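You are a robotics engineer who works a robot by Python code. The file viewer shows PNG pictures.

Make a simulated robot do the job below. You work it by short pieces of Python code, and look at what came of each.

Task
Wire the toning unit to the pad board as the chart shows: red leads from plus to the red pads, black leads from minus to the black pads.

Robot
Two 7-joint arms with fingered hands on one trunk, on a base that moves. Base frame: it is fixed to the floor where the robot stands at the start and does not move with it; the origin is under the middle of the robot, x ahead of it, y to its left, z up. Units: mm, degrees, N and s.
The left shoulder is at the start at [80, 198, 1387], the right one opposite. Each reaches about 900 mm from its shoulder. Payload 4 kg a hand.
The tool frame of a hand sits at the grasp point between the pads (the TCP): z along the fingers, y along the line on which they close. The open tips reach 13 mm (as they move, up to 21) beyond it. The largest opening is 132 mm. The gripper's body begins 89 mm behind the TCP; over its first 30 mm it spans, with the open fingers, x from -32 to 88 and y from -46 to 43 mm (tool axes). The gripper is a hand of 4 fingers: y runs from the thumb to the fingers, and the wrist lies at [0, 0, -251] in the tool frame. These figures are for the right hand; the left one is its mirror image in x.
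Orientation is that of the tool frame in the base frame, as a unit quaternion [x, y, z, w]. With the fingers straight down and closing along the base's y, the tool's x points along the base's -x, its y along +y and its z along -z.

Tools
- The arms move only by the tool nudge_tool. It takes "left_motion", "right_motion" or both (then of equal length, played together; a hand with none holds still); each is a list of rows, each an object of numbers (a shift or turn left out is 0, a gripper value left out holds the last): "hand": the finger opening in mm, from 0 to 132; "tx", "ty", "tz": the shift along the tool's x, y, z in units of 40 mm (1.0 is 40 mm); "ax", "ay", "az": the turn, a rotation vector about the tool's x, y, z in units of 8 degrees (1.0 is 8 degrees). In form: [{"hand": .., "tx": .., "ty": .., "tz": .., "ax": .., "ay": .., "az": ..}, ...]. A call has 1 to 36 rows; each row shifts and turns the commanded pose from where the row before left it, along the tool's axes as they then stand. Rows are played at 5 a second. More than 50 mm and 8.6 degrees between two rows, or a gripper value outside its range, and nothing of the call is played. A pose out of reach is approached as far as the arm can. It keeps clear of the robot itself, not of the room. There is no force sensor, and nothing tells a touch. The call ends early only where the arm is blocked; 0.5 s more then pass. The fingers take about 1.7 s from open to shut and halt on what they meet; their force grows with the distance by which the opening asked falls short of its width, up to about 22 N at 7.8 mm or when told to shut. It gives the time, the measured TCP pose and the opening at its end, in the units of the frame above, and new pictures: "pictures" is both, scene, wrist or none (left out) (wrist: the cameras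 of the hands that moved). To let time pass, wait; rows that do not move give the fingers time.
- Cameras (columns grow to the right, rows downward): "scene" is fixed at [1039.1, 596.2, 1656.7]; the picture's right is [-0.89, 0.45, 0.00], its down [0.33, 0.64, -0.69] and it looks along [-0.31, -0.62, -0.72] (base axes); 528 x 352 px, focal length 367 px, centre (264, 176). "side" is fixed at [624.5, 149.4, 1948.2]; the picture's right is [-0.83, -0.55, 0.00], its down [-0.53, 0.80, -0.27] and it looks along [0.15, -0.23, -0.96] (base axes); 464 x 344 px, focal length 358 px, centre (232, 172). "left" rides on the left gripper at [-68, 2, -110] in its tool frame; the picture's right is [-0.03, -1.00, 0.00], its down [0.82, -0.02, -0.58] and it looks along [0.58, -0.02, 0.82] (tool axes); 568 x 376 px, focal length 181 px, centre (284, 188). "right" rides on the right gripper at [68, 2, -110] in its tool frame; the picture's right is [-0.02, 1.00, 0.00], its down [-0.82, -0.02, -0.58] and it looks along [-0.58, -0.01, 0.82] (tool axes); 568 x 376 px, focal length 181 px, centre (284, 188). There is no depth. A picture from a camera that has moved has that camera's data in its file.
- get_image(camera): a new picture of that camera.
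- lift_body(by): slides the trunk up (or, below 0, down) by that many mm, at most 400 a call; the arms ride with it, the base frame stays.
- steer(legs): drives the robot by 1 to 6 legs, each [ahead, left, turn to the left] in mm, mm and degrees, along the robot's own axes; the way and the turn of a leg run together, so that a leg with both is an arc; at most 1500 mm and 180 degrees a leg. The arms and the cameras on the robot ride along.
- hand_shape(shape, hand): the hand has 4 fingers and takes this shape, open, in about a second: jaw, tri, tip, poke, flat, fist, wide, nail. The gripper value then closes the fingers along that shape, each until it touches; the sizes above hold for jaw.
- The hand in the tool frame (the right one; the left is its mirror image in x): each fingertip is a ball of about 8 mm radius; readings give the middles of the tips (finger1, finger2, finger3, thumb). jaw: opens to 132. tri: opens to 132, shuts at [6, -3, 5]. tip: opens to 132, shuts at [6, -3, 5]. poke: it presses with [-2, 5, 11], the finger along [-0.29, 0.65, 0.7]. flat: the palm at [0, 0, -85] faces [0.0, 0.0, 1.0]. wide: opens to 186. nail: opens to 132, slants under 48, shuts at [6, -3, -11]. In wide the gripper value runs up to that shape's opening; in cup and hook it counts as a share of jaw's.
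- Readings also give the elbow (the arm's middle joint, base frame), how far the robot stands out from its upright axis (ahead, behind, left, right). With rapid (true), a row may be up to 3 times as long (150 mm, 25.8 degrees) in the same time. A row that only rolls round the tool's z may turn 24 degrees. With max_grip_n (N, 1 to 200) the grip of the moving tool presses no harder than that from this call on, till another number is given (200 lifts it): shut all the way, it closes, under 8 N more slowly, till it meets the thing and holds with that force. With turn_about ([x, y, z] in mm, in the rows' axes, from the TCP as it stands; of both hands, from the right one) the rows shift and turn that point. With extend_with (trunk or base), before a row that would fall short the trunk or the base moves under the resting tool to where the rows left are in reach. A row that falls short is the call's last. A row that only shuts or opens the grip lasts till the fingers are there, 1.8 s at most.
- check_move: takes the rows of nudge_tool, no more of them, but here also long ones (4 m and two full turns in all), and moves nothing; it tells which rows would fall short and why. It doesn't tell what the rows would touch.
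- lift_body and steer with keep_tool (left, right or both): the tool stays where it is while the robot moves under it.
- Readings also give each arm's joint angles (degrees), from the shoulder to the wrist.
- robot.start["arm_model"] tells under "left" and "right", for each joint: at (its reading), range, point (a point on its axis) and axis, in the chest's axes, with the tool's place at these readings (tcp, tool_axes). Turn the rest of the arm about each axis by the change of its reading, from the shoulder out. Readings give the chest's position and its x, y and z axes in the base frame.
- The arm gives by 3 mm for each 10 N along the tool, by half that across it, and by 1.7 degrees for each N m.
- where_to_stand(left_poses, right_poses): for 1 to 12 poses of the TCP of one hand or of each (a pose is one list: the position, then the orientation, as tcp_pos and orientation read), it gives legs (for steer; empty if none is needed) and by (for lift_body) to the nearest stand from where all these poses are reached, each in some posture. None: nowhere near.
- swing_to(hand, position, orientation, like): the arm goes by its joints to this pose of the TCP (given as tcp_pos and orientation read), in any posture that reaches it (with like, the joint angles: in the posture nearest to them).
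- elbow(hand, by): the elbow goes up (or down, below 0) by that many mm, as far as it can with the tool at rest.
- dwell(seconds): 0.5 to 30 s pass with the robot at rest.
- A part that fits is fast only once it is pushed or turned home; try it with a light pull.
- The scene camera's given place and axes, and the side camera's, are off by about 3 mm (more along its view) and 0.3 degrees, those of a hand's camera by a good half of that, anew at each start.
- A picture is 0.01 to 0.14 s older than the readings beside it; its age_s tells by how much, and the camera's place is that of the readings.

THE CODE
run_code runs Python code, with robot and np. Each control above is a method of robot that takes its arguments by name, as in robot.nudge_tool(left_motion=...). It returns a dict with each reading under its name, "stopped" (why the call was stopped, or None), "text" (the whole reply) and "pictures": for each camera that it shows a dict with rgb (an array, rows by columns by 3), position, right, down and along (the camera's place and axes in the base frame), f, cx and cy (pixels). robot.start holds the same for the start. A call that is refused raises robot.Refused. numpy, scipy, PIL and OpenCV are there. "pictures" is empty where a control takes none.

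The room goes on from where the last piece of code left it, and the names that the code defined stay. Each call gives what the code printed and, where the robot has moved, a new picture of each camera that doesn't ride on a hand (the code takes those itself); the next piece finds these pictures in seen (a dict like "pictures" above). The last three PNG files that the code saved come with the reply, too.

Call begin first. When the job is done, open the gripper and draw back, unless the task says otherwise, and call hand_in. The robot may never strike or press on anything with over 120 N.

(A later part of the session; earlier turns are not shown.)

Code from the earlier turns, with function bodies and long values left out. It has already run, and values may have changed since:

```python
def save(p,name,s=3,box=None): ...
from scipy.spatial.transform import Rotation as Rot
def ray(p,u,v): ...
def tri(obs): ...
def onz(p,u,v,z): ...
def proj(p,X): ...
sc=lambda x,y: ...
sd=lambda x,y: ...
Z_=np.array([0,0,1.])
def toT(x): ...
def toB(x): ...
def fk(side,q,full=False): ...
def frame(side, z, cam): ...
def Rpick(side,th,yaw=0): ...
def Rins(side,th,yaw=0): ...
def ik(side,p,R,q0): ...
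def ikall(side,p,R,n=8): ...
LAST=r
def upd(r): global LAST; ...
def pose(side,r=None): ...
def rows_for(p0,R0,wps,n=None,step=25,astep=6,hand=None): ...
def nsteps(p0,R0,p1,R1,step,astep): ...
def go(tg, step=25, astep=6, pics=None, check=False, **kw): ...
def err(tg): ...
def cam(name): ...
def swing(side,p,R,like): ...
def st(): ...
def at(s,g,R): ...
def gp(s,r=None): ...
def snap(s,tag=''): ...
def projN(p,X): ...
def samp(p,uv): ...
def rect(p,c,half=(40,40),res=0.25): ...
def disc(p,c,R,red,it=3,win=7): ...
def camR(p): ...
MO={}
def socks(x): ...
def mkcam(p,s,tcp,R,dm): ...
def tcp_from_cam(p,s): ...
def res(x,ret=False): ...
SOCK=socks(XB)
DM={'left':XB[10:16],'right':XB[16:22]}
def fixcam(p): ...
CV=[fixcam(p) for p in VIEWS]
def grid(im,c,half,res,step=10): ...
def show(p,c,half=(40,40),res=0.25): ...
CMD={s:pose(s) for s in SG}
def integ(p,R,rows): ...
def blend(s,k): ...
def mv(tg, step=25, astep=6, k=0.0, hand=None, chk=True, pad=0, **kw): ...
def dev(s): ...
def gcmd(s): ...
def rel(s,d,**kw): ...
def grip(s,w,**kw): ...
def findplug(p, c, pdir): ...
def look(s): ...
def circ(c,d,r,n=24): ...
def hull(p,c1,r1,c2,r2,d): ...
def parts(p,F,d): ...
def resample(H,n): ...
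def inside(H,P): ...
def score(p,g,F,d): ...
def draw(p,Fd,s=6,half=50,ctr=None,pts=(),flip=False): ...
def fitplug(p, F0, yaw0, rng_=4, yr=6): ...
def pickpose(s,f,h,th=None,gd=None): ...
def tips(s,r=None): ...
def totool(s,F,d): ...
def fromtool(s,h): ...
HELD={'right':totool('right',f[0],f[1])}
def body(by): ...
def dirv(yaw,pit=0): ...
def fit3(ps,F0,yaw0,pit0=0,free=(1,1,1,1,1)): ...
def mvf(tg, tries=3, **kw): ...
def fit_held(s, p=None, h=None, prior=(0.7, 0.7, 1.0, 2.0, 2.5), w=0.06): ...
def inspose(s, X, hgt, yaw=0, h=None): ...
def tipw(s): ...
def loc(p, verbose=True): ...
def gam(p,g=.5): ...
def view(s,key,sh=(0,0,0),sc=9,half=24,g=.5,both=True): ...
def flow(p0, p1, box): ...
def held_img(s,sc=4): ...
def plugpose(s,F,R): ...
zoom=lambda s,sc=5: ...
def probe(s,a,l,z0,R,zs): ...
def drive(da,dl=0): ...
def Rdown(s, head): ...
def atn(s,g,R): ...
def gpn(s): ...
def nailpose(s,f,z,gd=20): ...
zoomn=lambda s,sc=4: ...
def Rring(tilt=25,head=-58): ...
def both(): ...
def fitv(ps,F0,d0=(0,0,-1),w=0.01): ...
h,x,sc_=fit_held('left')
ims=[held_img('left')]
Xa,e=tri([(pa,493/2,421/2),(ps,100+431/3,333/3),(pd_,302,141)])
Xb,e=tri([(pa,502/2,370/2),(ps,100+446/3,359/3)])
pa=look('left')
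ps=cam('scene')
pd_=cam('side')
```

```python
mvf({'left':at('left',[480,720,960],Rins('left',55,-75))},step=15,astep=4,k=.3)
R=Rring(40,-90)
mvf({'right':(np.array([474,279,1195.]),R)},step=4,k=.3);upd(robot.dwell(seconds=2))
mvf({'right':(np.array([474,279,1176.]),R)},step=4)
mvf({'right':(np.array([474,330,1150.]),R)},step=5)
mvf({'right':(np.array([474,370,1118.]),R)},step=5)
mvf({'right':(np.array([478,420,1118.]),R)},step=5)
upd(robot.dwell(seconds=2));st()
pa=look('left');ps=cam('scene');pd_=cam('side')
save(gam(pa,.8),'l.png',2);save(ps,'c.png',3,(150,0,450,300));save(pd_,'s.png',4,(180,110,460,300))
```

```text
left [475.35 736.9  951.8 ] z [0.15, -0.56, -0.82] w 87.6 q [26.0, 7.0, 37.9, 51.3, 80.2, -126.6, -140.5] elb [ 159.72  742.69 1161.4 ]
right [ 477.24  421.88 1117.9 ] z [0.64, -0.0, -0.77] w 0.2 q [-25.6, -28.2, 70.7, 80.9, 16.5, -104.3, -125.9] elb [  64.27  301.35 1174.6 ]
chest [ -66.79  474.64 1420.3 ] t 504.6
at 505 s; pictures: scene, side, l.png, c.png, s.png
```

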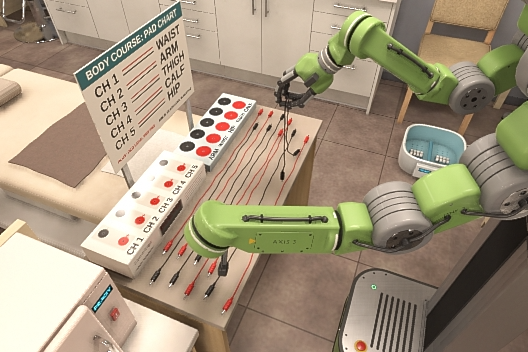

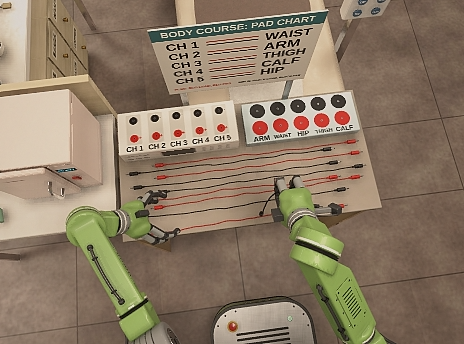

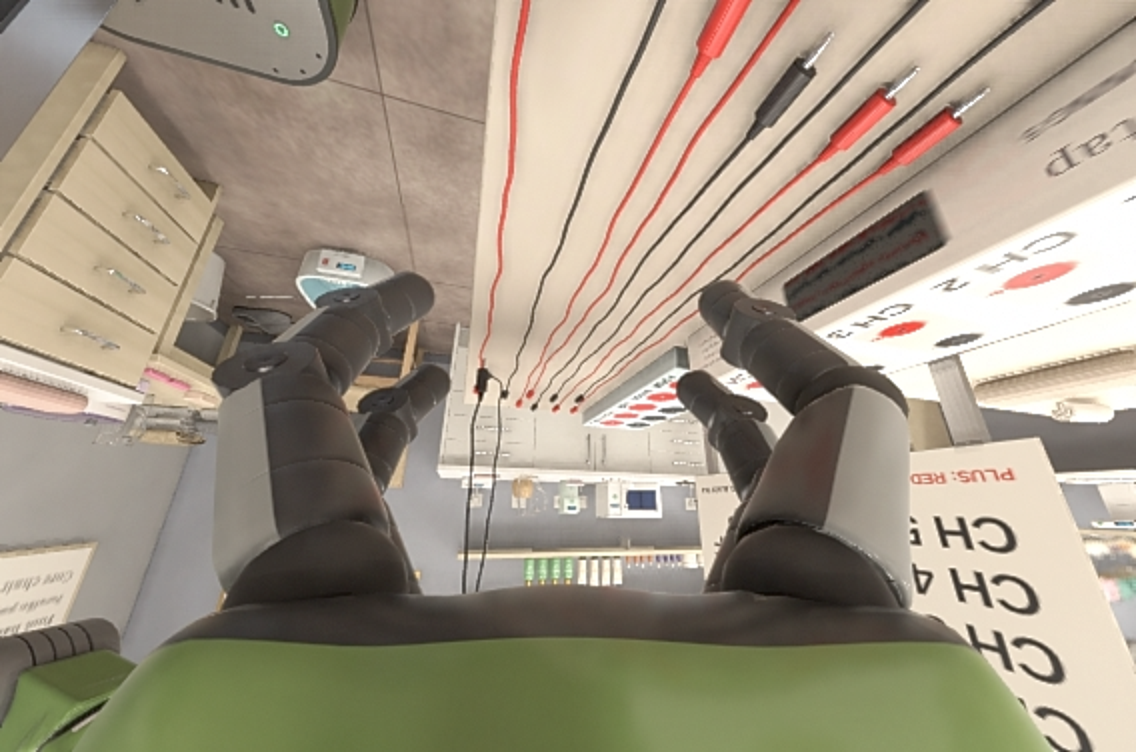

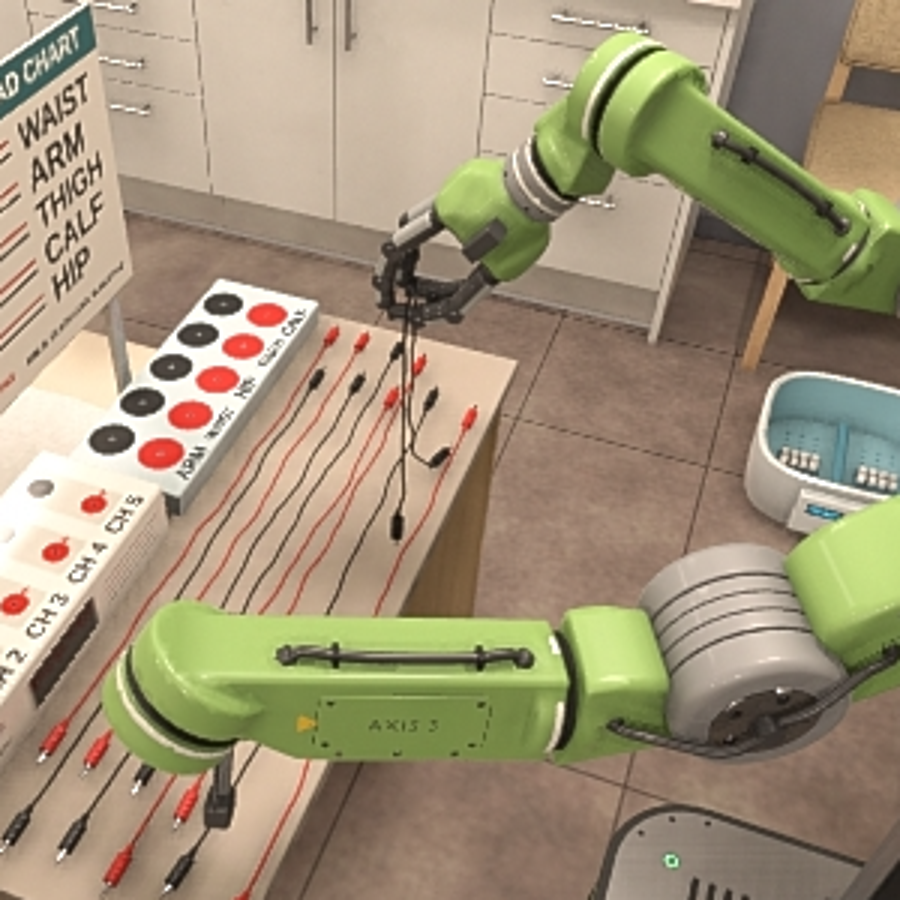

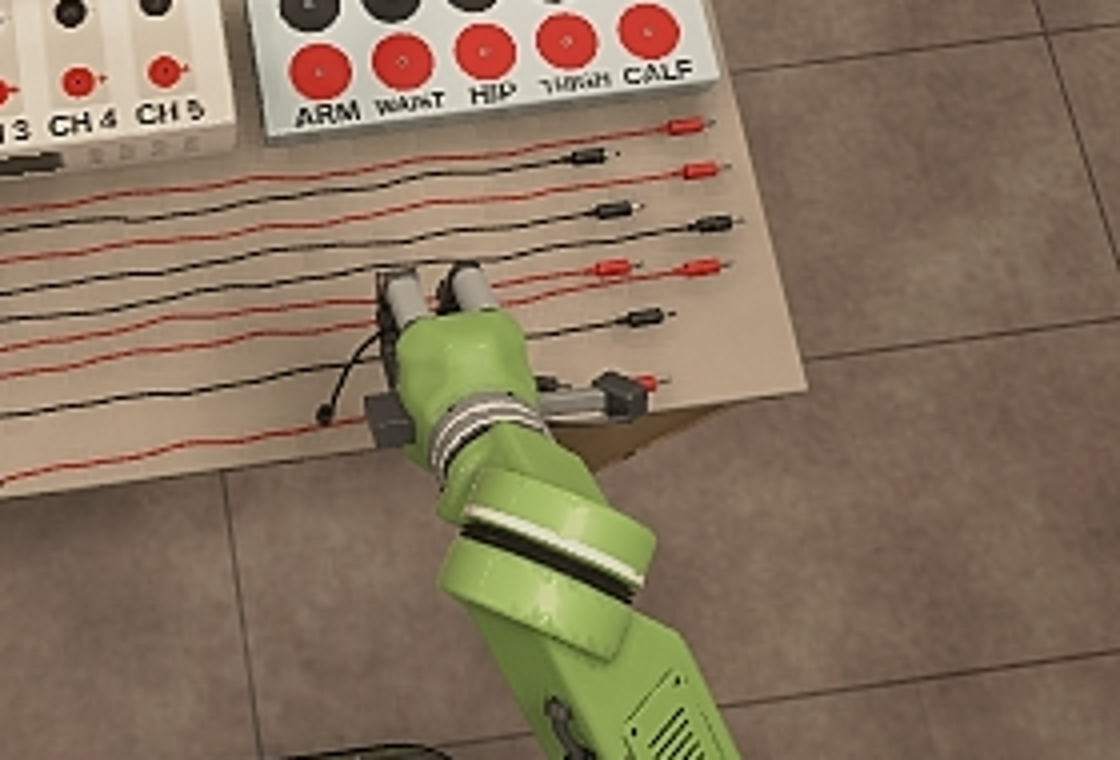

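```python
X,e=tri([(pa,482/2,380/2),(ps,150+397/3,526/3),(pd_,180+324/4,110+414/4)]);print(X,e)
mvf({'left':at('left',X+[10,110,20],Rins('left',50,-90))},step=12,astep=4,k=.3)
pb=look('left')
mvf({'left':at('left',X+[-25,50,20],Rins('left',60,-55))},step=12,astep=4,k=.3)
pc=look('left');st()
save(np.hstack([draw(q,[(X-Z_*13,-Z_)],4,50,flip=True) for q in (pa,pb,pc)]),'a.png',1)
```

```text
[459.57 459.47 874.6 ] [2.4, 3.9, 1.6]
left [424.31 524.08 889.  ] z [0.29, -0.41, -0.87] w 87.6 q [-7.1, -19.2, 38.6, 75.6, 49.0, -89.4, -113.6] elb [  47.48  668.14 1116.3 ]
right [ 477.68  420.71 1117.8 ] z [0.64, -0.0, -0.77] w 0.2 q [-25.6, -28.2, 70.5, 80.8, 16.5, -104.1, -125.9] elb [  64.44  300.02 1172.2 ]
chest [ -65.87  474.64 1421.2 ] t 511.2
at 511 s; pictures: scene, side, a.png
```

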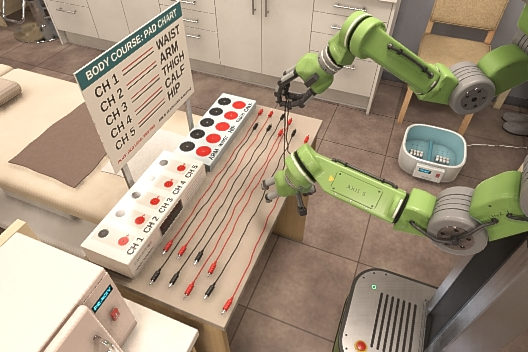

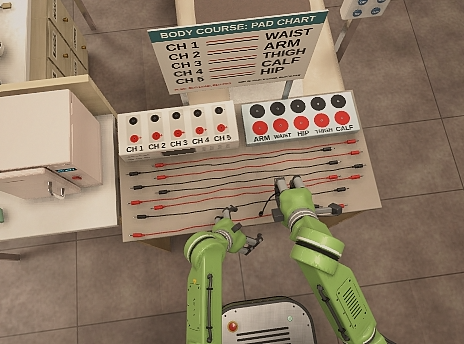

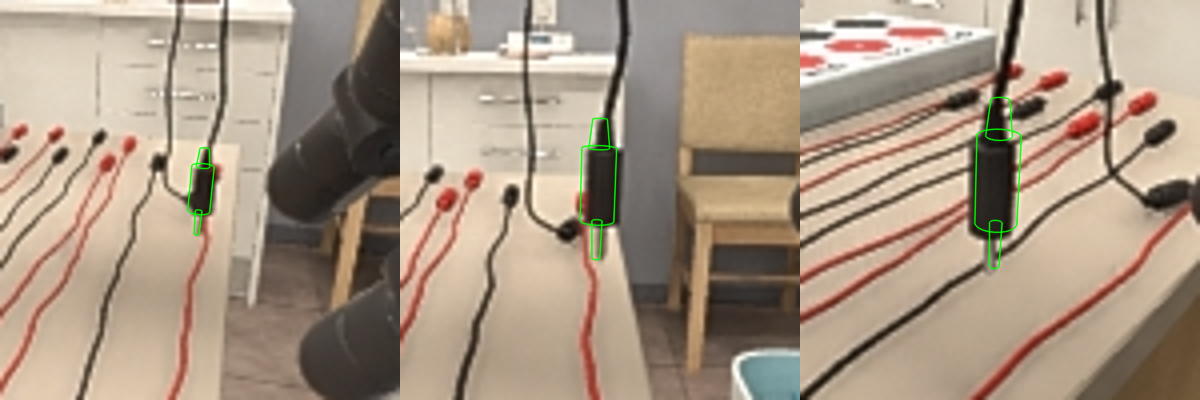

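```python
f=fitv([pa,pb,pc],X-Z_*13);print(f)
grip('left',34)
g=f[0]-f[1]*20;R=Rins('left',68,-85)
mvf({'left':at('left',g-dirv(-85)*20,R)},step=8,astep=3,k=.3)
pd2=look('left');f=fitv([pb,pc,pd2],f[0],f[1]);print(f,dev('left'))
g=f[0]-f[1]*20
mv({'left':at('left',g,R)},step=4)
pe=look('left');f2=fitv([pc,pd2,pe],f[0],f[1]);print(f2,dev('left'))
ims=[draw(pe,[f2[:2]],4,50,pts=tips('left'))]
grip('left',22);r=grip('left',0,max_grip_n=12);print(r['left_width'],r['left_fingertips'])
HELD['left']=totool('left',f2[0],f2[1]);print(HELD['left'])
h,x,sc_=fit_held('left');print(h,x);HELD['left']=h
ims.append(held_img('left'))
mvf({'right':(np.array([490,360,1010.]),Rring(30,-90))},step=8,astep=3,k=.3)
mvf({'left':(CMD['left'][0]+[20,120,20],R),'right':(np.array([500,400,900.]),Rring(15,-90))},step=8,astep=3,k=.3)
ims.append(held_img('left'));st()
save(np.hstack(ims),'a.png',1);save(cam('scene'),'c.png',3,(150,50,450,300))
```

```text
(array([457.93, 464.42, 861.92]), array([ 0.  , -0.02, -1.  ]), np.float64(6.33022979507455))
(array([457.9 , 464.2 , 861.72]), array([-0.  , -0.03, -1.  ]), np.float64(6.2231431979304395)) [-0.18  0.34  0.83 -0.02 -0.19  0.09]
(array([458.78, 463.37, 860.77]), array([ 0.01, -0.03, -1.  ]), np.float64(6.063081562646653)) [-0.44  0.56  0.3   0.02 -0.19 -0.04]
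1.2 [[-17.5, 5.6, 5.3], [18.0, 12.2, 5.1], [17.4, -12.6, 4.8], [-17.7, -6.0, 5.0]]
(array([11.6 , -0.69, 24.99]), array([-0.35, -0.01,  0.94]))
(array([11.57, -0.84, 25.39]), array([-0.34,  0.01,  0.94])) [-0.14 -0.55  0.36 -1.2   0.33]
left [477.33 605.19 898.8 ] z [0.04, -0.37, -0.93] w 2.1 q [3.5, 4.0, 35.5, 54.8, 59.6, -113.8, -139.5] elb [ 159.25  677.51 1145.9 ]
right [500.59 402.25 898.3 ] z [0.26, -0.0, -0.97] w 0.2 q [-16.8, -4.0, 49.3, 48.1, 23.9, -94.5, -134.4] elb [ 139.37  313.06 1161.  ]
chest [ -64.56  475.22 1421.  ] t 526.9
at 527 s; pictures: scene, side, a.png, c.png
```

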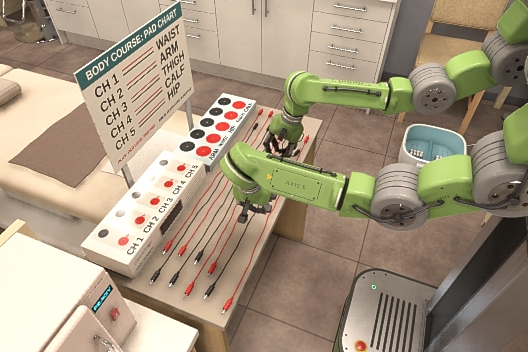

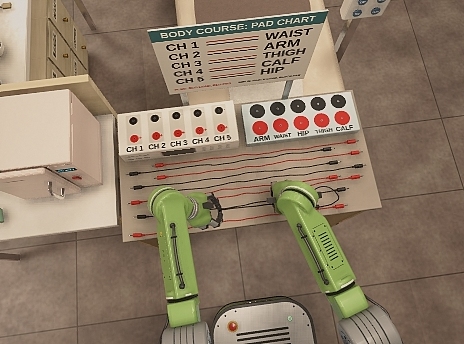

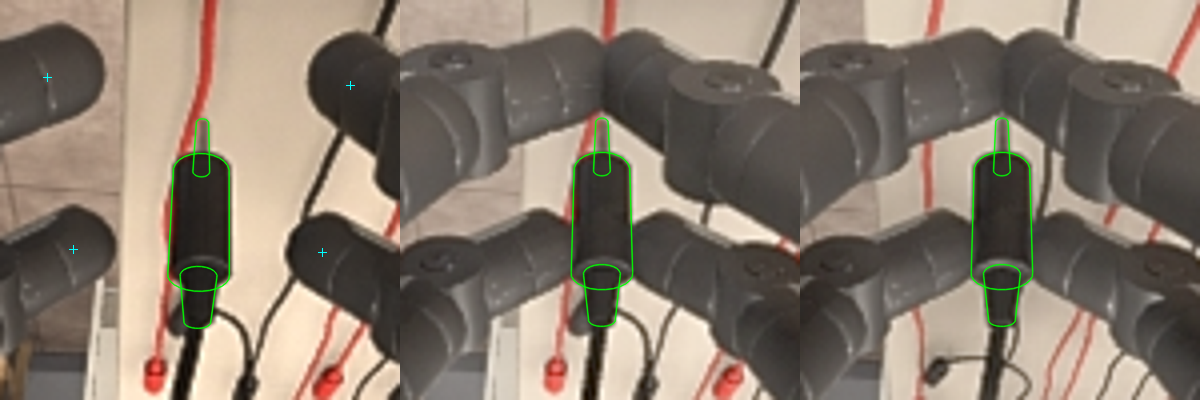

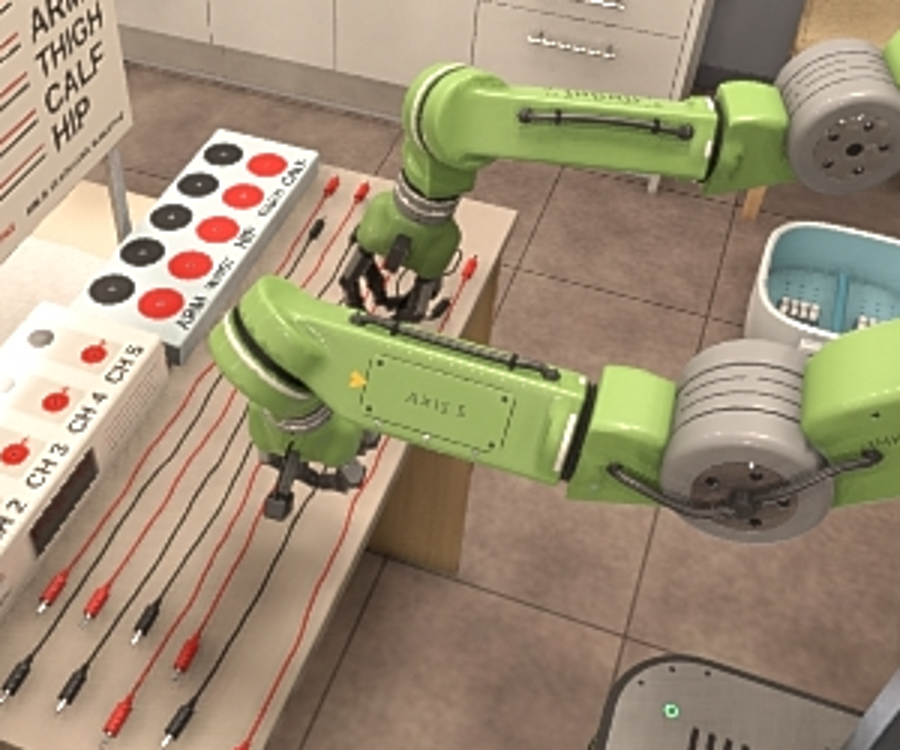

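```python
r=upd(robot.nudge_tool(right_motion=[{'hand':60}]))
mvf({'right':(np.array([490,390,960.]),Rring(15,-90))},step=10,k=.3)
save(cam('side'),'s.png',4,(150,110,430,280))
mvf({'right':at('right',[460,180,1000],Rpick('right',25)),'left':at('left',[470,660,980],Rins('left',68,-30))},step=10,astep=3,k=.3)
ims=[held_img('left')]
drive(175);body(-70)
ims.append(held_img('left'));st()
save(np.hstack(ims),'a.png',1)
```

```text
chest [ 108.01  473.61 1421.2 ] [424.4, 235.5, -49.3]
left [625.36 668.64 906.3 ] z [0.32, -0.19, -0.93] w 1.7 q [7.4, -21.3, 54.3, 76.3, 49.6, -111.5, -88.8] elb [ 246.52  678.37 1074.1 ]
right [631.11 166.76 942.9 ] z [-0.0, -0.42, -0.91] w 59.8 q [0.2, -6.2, 64.1, 47.5, 21.7, -130.5, -139.8] elb [ 327.29  275.44 1126.1 ]
chest [ 105.97  474.46 1352.2 ] t 543.6
at 544 s; pictures: scene, side, s.png, a.png
```

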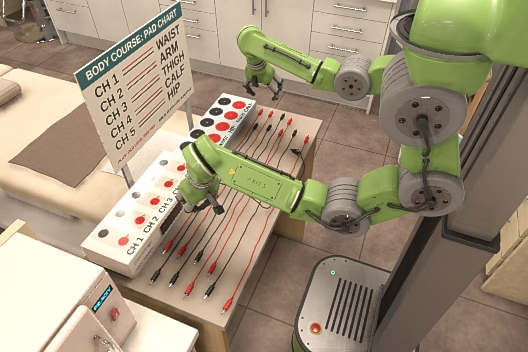

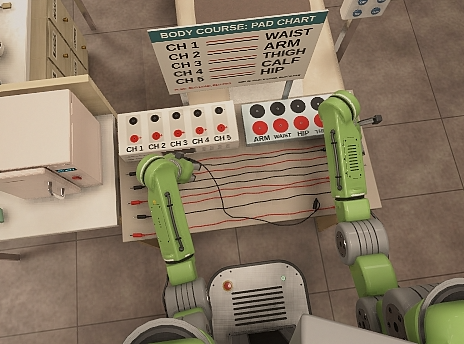

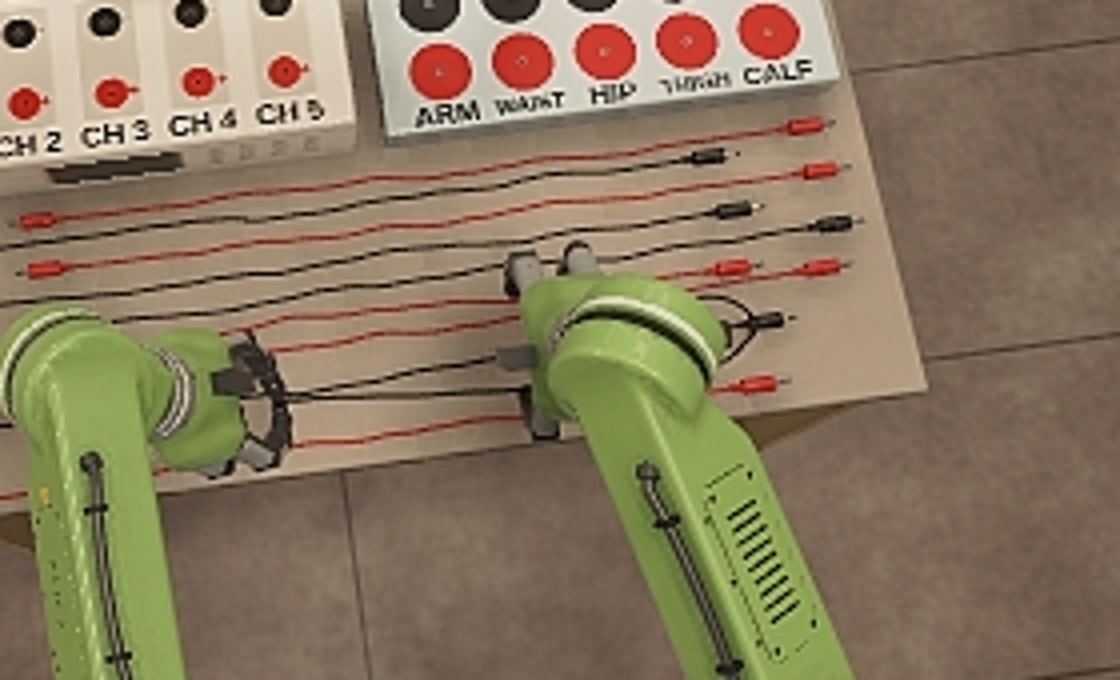

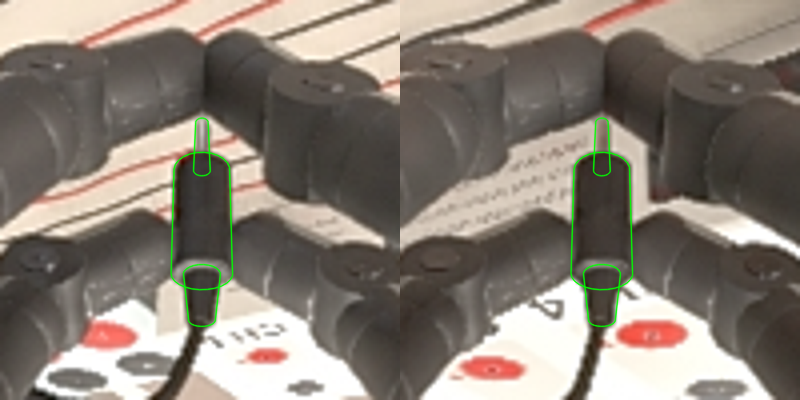

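```python
mvf({'left':inspose('left',[660,600,874.76],50)},step=10,astep=3,k=.3)
mvf({'left':inspose('left',SOCK['U5k']-[30,-20,0],12)},step=10,astep=3,k=.3)
p=look('left');h,x,sc_=fit_held('left',p);print(h,x,sc_);HELD['left']=h
i0=draw(gam(p,.7),[fromtool('left',h)],6,36,flip=True)
mv({'left':inspose('left',SOCK['U5k'],8)},step=6)
x=loc(look('left'));sh=x[:3]
mv({'left':inspose('left',SOCK['U5k']-sh,2)},step=3)
p,im=view('left','U5k',sh,g=.7);x=loc(p);print(dev('left'))
save(np.hstack([i0,im]),'a.png',1.1)
```

```text
(array([12.  , -0.96, 26.14]), array([-0.34,  0.  ,  0.94])) [0.26 0.08 0.68 0.63 0.5 ] 6.080991528308007
  loc ['U2k', 'U3r', 'U3k', 'U4r', 'U4k', 'U5r', 'ARMk', 'WAISTk'] [ 0.73 -0.8   1.54 -0.1  -0.02 -0.04] res 0.06
  loc ['U2k', 'U3r', 'U3k', 'U4r', 'U5r', 'ARMk', 'WAISTk'] [ 0.34 -0.17  0.07 -0.09 -0.04 -0.07] res 0.06
[-0.06 -0.56 -0.21 -0.16 -0.07 -0.2 ]
at 553 s; pictures: scene, side, a.png
```

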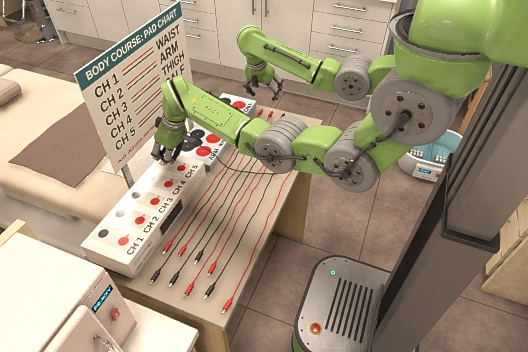

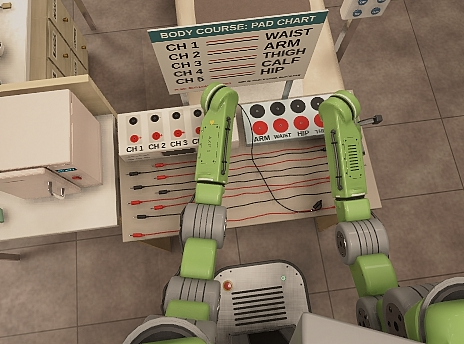

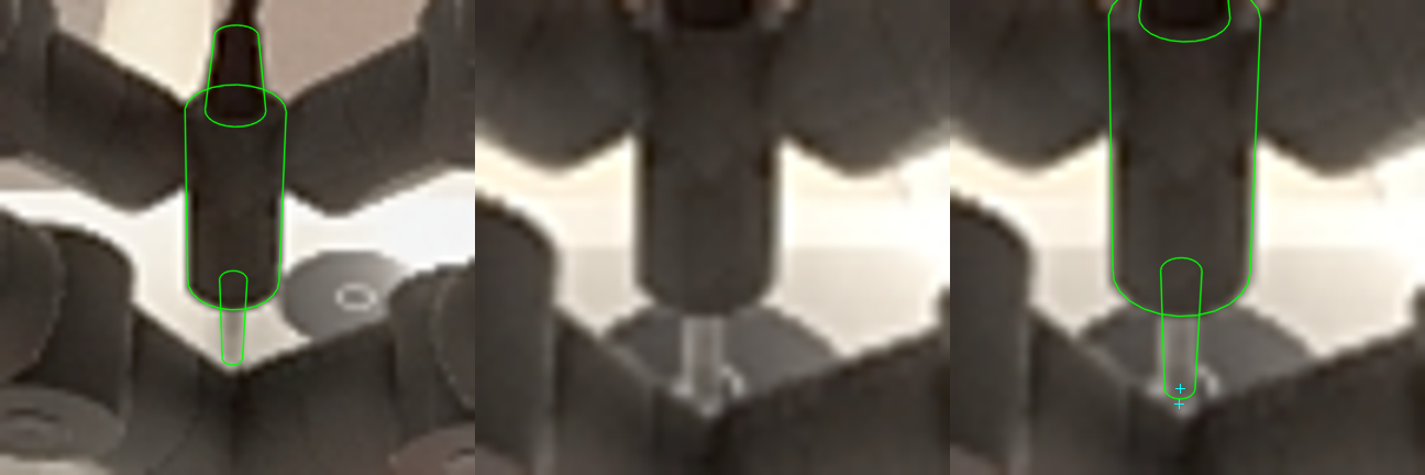

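```python
def truetip(s,p=None):
    p=p or look(s);x=loc(p,False)
    if x is None: return None,p
    t=tipw(s);return p['tcp']+x[:3]+Rot.from_rotvec(np.radians(x[3:])).apply(t-p['tcp']),p
s='left';key='U5k'
t,p=truetip(s);e=t-SOCK[key];print('tip',e)
rel(s,[-e[0],-e[1],0.5]);t,p=truetip(s);print('tip',t-SOCK[key])
ims=[]
for dz in (2,2,2):
    rel(s,[0,0,-dz]);t,p=truetip(s);print('cmd',tipw(s)-SOCK[key],'true',t-SOCK[key],LAST['left_fingertips'][1:3]);ims.append(view(s,key,t-tipw(s),g=.7,sc=7,half=28,both=False)[1])
save(np.hstack(ims),'a.png',1.1)
```

```text
tip [-0.36  0.55  0.54]
tip [-0.07 -0.35  1.66]
cmd [-0.37  0.25 -1.04] true [-0.18 -0.18  0.33] [[18.0, 11.7, 4.7], [18.0, -11.5, 4.5]]
cmd [-0.37  0.25 -3.04] true [-0.1  -0.06 -1.15] [[18.0, 11.7, 4.7], [18.0, -11.5, 4.5]]
cmd [-0.37  0.25 -5.04] true [ 0.56 -0.38 -1.65] [[18.0, 11.7, 4.7], [18.0, -11.5, 4.5]]
at 555 s; pictures: scene, side, a.png
```

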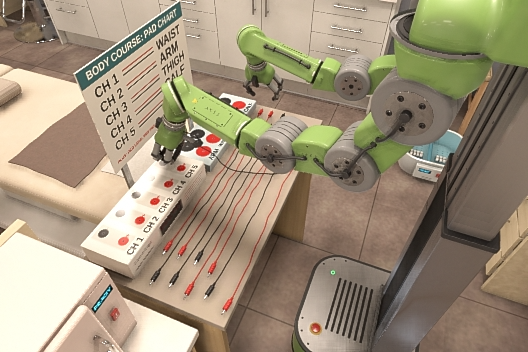

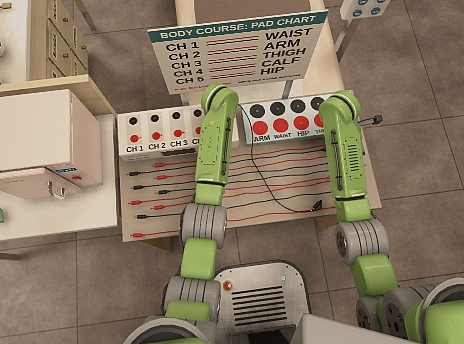

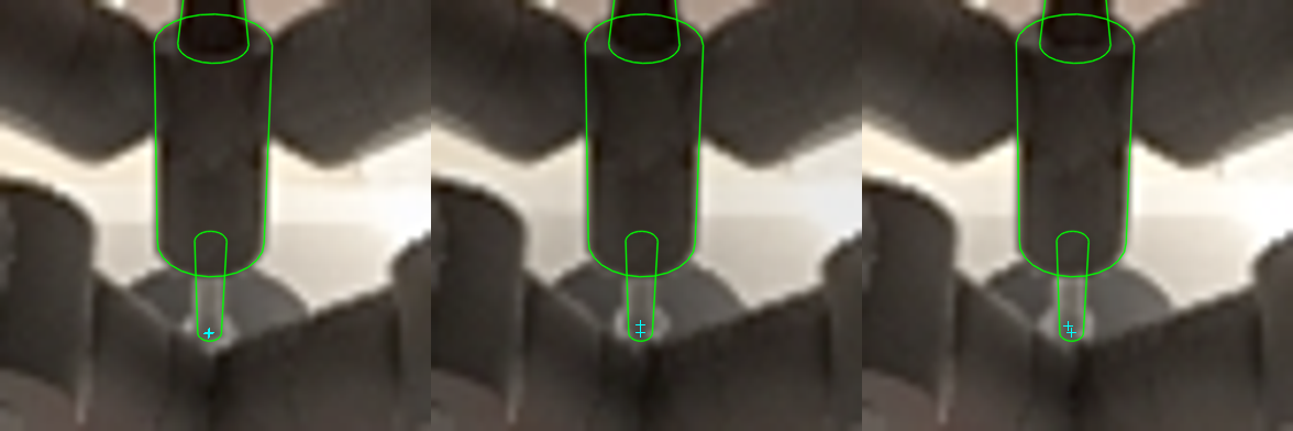

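```python
ims=[]
upd(robot.dwell(seconds=0.5))
for dz in (0,1.5,1.5):
    if dz: rel(s,[0,0,-dz])
    t,p=truetip(s);print('cmd',tipw(s)-SOCK[key],'true',t-SOCK[key],dev(s),LAST['left_fingertips'][1:3]);ims.append(view(s,key,t-tipw(s),g=.7,sc=7,half=28,both=False)[1])
save(np.hstack(ims),'a.png',1.1)
```

```text
cmd [-0.37  0.25 -5.04] true [ 0.8  -0.42 -1.66] [ 1.35 -1.02  2.29 -0.14 -0.44 -0.09] [[18.0, 11.7, 4.7], [18.0, -11.5, 4.5]]
cmd [-0.37  0.25 -6.54] true [ 1.64 -0.63 -2.3 ] [ 0.84 -0.84  3.89 -0.14 -0.44 -0.09] [[18.0, 11.7, 4.7], [18.0, -11.5, 4.5]]
cmd [-0.37  0.25 -8.04] true [ 1.24 -1.05 -2.6 ] [ 0.14 -1.95  5.59 -0.09 -0.54 -0.08] [[17.8, 12.0, 5.0], [18.8, -11.1, 5.1]]
at 556 s; pictures: scene, side, a.png
```

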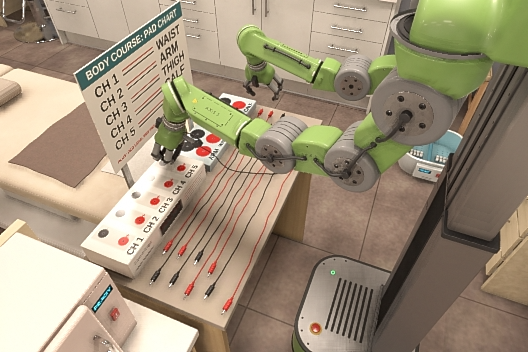

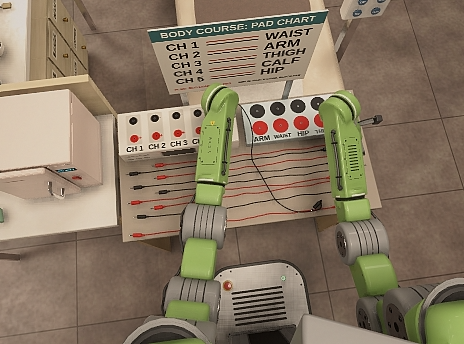

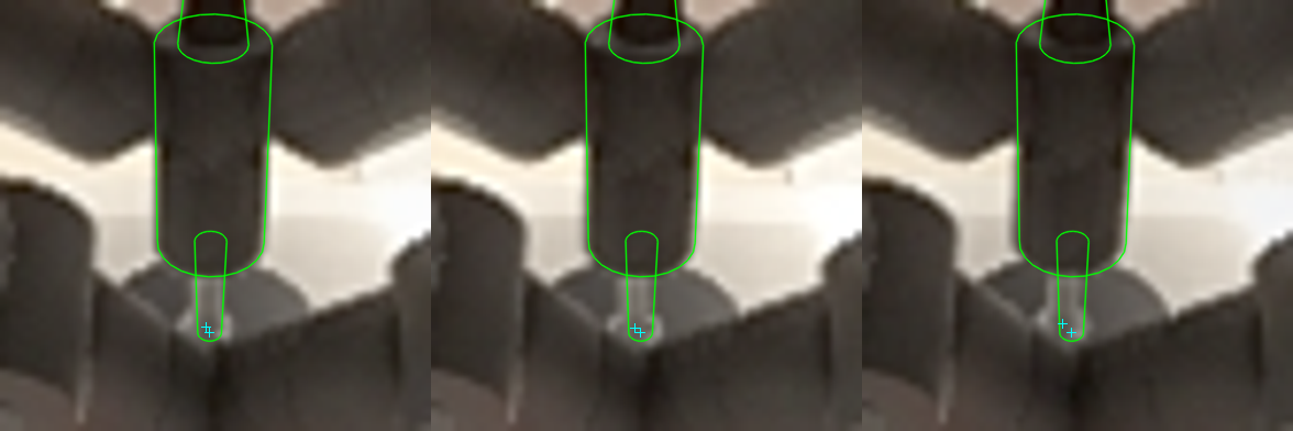

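```python
rel(s,[0,0,12],step=4)
t,p=truetip(s);print('true',t-SOCK[key])
x=loc(p);q=dict(p);q['position']=p['position']+x[:3]
a=np.hstack([show(q,SOCK[k],(8,8),.04) for k in ('U5r','U4r')]+[show(CV[10],SOCK['U3r'],(8,8),.04)])
mv({s:inspose(s,SOCK['U5k']-[25,-22,0],6)},step=8)
p=look(s);h,x,sc_=fit_held(s,p);print(HELD[s],h,x,sc_)
ctr=projN(p,tipw(s))+[0,12]
save(a,'a.png',1);save(np.hstack([draw(gam(p,.8),[],12,26,ctr=ctr,flip=True),draw(gam(p,.8),[fromtool(s,h)],12,26,ctr=ctr,flip=True)]),'b.png',1)
```

```text
true [-0.38  0.05  5.02]
  loc ['U2k', 'U3r', 'U3k', 'U4r', 'U5r', 'ARMr', 'ARMk', 'WAISTk'] [-0.06 -0.1   1.04 -0.14 -0.08 -0.05] res 0.06
(array([12.  , -0.96, 26.14]), array([-0.34,  0.  ,  0.94])) (array([12.19, -1.06, 26.21]), array([-0.34, -0.02,  0.94])) [0.19 0.25 0.08 1.02 0.03] 6.006759751096459
at 559 s; pictures: scene, side, a.png, b.png
```

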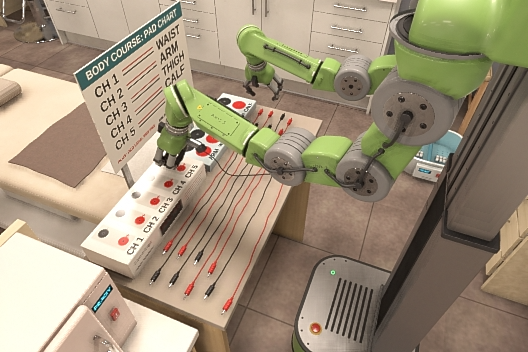

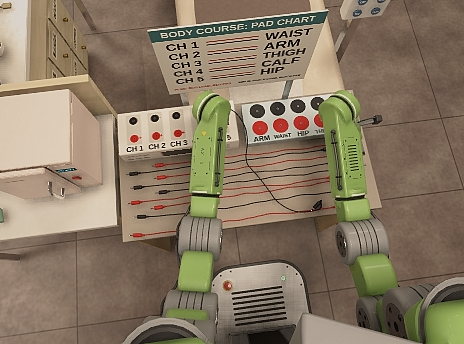

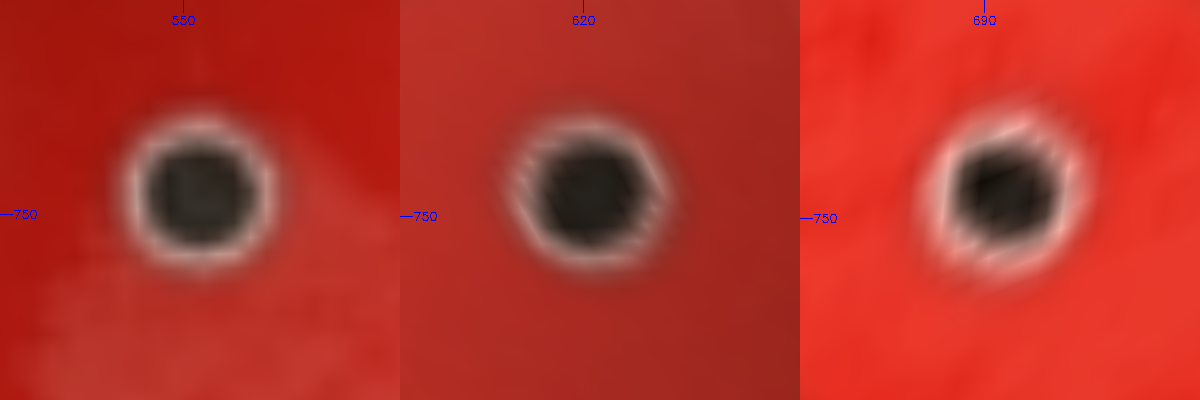

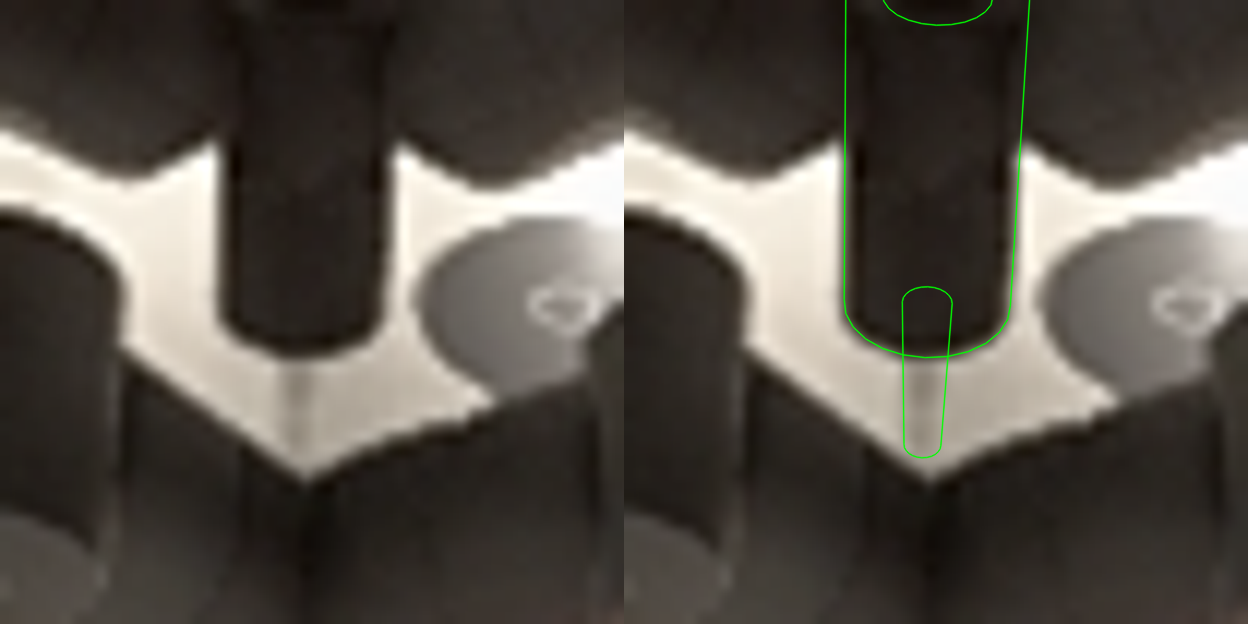

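```python
HELD[s]=h
X0=SOCK['U5k']-[25,-22,0]
for z in (3,1.5,0,-1,-2,-3,-4,-5):
    mv({s:inspose(s,X0,z)},step=3);t,p=truetip(s);print(z,t-X0)
mv({s:inspose(s,X0,6)},step=4)
mvf({'right':at('right',[660,330,960],Rins('right',45,55))},step=15,astep=4,k=.3)
mvf({'right':at('right',[735,450,925],Rins('right',42,55))},step=10,astep=4,k=.3)
def trued(p):
    x=loc(p);q=dict(p);Rr=Rot.from_rotvec(np.radians(x[3:])).as_matrix();q['position']=p['tcp']+x[:3]+Rr@(p['position']-p['tcp'])
    for k in('right','down','along'): q[k]=Rr@p[k]
    q['tcp']=p['tcp']+x[:3];q['R']=Rr@p['R'];return q
ql=trued(look('left'));qr=trued(look('right'))
F,d=ql['tcp']+ql['R']@h[0],ql['R']@h[1]
save(np.hstack([draw(gam(qr,.8),[],10,30,ctr=projN(qr,F),flip=True),draw(gam(qr,.8),[(F,d)],10,30,flip=True,ctr=projN(qr,F))]),'b.png',1);save(qr['rgb'][::-1,::-1],'r.png',2)
```

```text
3 [-0.24  1.27  3.82]
1.5 [-0.26  1.33  1.61]
0 [-0.01  0.74 -0.28]
-1 [-0.05  0.76 -0.06]
-2 [-0.25  0.96 -0.98]
-3 [ 0.12  0.37 -1.3 ]
-4 [ 0.3   0.37 -1.61]
-5 [ 0.14  0.59 -1.78]
  loc ['U1k', 'U2r', 'U2k', 'U3r', 'U4r', 'U5r', 'ARMr', 'WAISTk'] [-0.76  1.33  1.14 -0.05  0.01 -0.07] res 0.03
  loc ['ARMk'] [ 0.34 -0.27  0.29 -0.01 -0.03 -0.01] res 0.0
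at 571 s; pictures: scene, side, b.png, r.png
```

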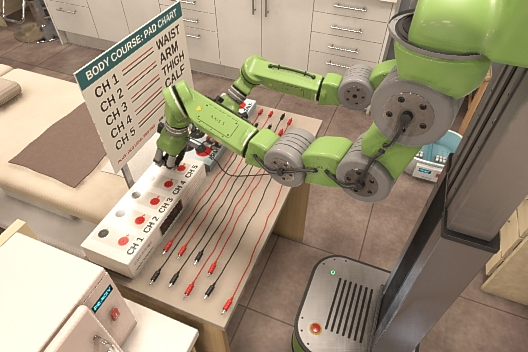

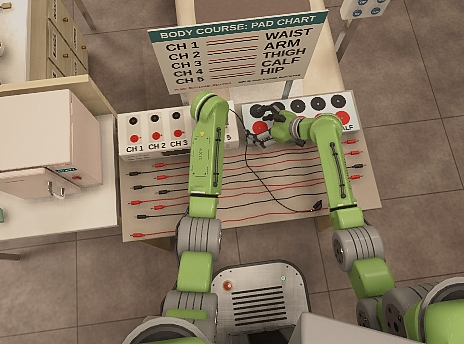

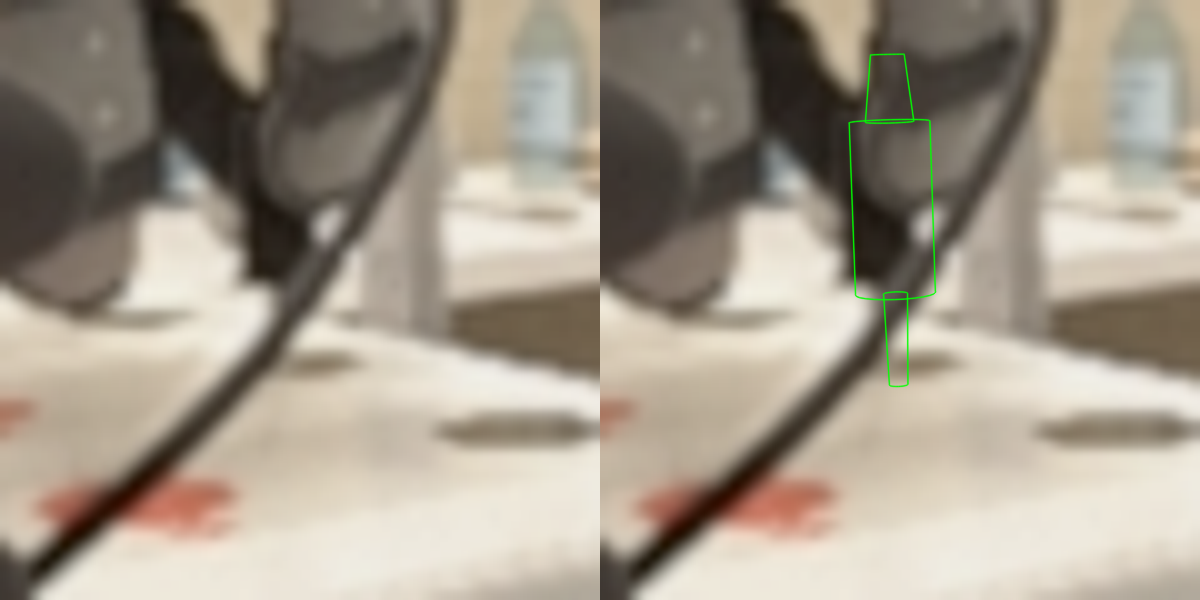

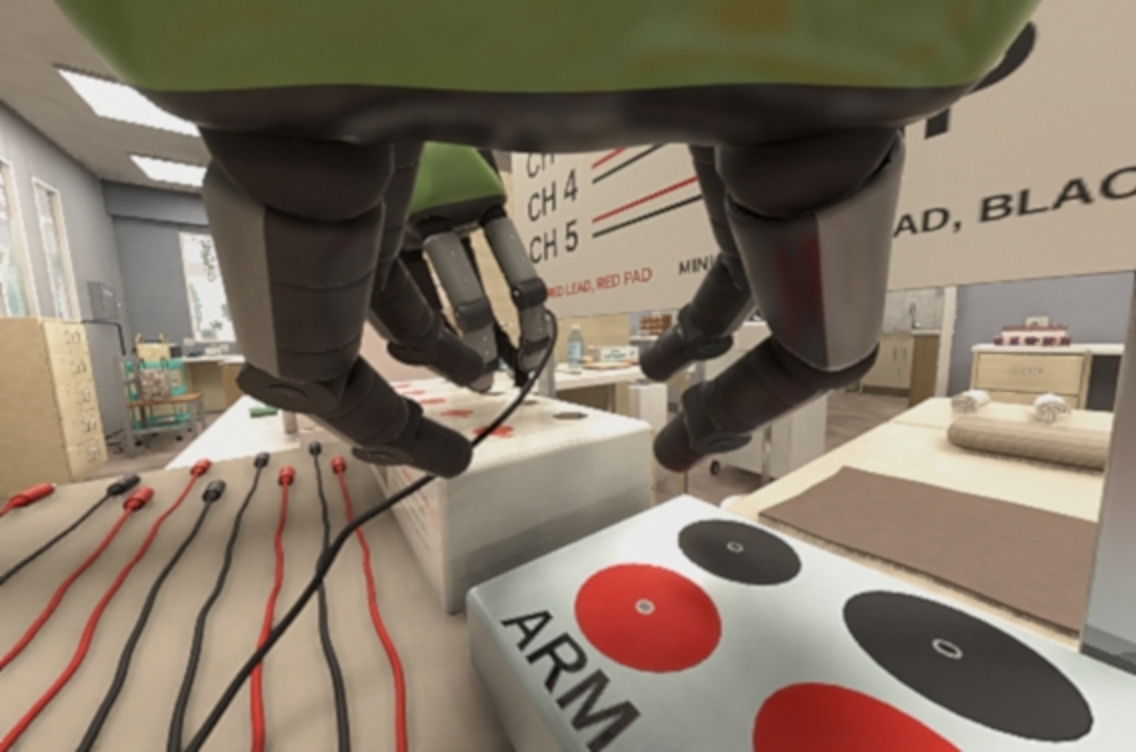

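```python
mvf({'right':at('right',[670,350,960],Rins('right',45,55))},step=12,astep=4,k=.3)
mvf({'right':at('right',[600,220,950],Rpick('right',30))},step=15,astep=5,k=.3)
cpos=MO[s][0]+DM[s][:3];F,d=HELD[s];v=(F+d*10)-cpos;v/=np.linalg.norm(v)
HELD[s]=(F-1.8*v,d);print(HELD[s])
def align(s,key,hgt=2.0,n=4,tol=.25):
    for i in range(n):
        t,p=truetip(s);e=t-SOCK[key]-[0,0,hgt]
        if np.abs(e[:2]).max()<tol and abs(e[2])<1: break
        rel(s,-e*[.9,.9,.8])
    t,p=truetip(s);print('aligned',t-SOCK[key],i);return t
mv({s:inspose(s,SOCK[key],6)},step=6)
align(s,key,2.0)
ims=[]
for dz in (2,2,2,2):
    rel(s,[0,0,-dz]);t,p=truetip(s);print('cmd',tipw(s)-SOCK[key],'true',t-SOCK[key]);ims.append(view(s,key,t-tipw(s),g=.7,sc=6,half=28,both=False)[1])
save(np.hstack(ims),'a.png',1.1)
```

```text
(array([11.35, -1.04, 24.62]), array([-0.34, -0.02,  0.94]))
aligned [-0.54  0.06  1.85] 3
cmd [ 0.6   0.1  -0.96] true [-0.62  0.3   0.79]
cmd [ 0.6   0.1  -2.96] true [-0.14 -0.18 -1.56]
cmd [ 0.6   0.1  -4.96] true [-0.04 -0.1  -2.81]
cmd [ 0.6   0.1  -6.96] true [-0.14 -0.01 -3.95]
at 584 s; pictures: scene, side, a.png
```

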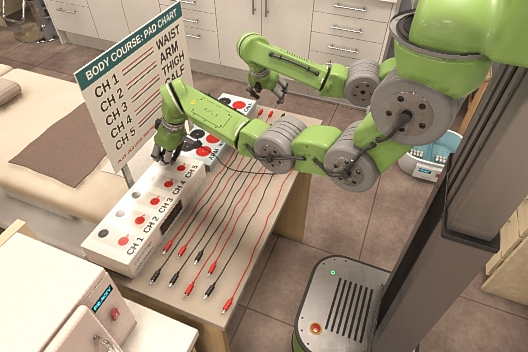

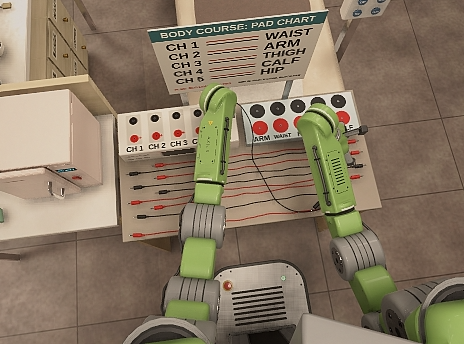

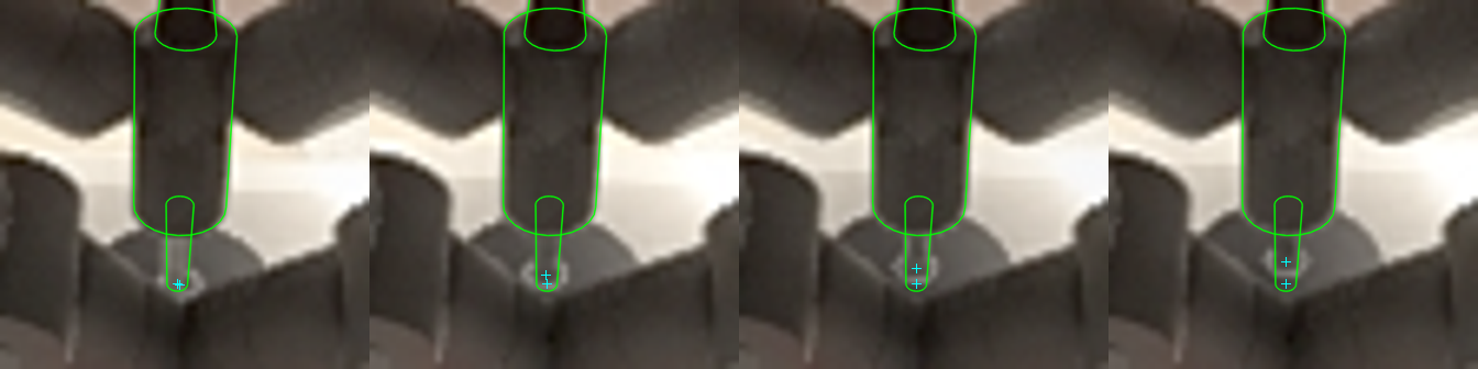

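```python
ims=[]
for dz in (2,2,2,2):
    rel(s,[0,0,-dz]);t,p=truetip(s);print('cmd',tipw(s)-SOCK[key],'true',t-SOCK[key],dev(s)[:3]);ims.append(view(s,key,t-tipw(s),g=.7,sc=6,half=28,both=False)[1])
save(np.hstack(ims),'a.png',1.1)
```

```text
cmd [ 0.6   0.1  -8.96] true [ 0.63 -0.53 -5.15] [-0.18 -1.07  3.09]
cmd [  0.6    0.1  -10.96] true [ 0.83 -0.31 -7.42] [ 0.14 -0.56  3.89]
cmd [  0.6    0.1  -12.96] true [ 0.94 -0.45 -8.83] [0.   0.36 3.19]
cmd [  0.6    0.1  -14.96] true [ 1.09 -0.47 -9.95] [ 0.14 -1.62  5.99]
at 586 s; pictures: scene, side, a.png
```

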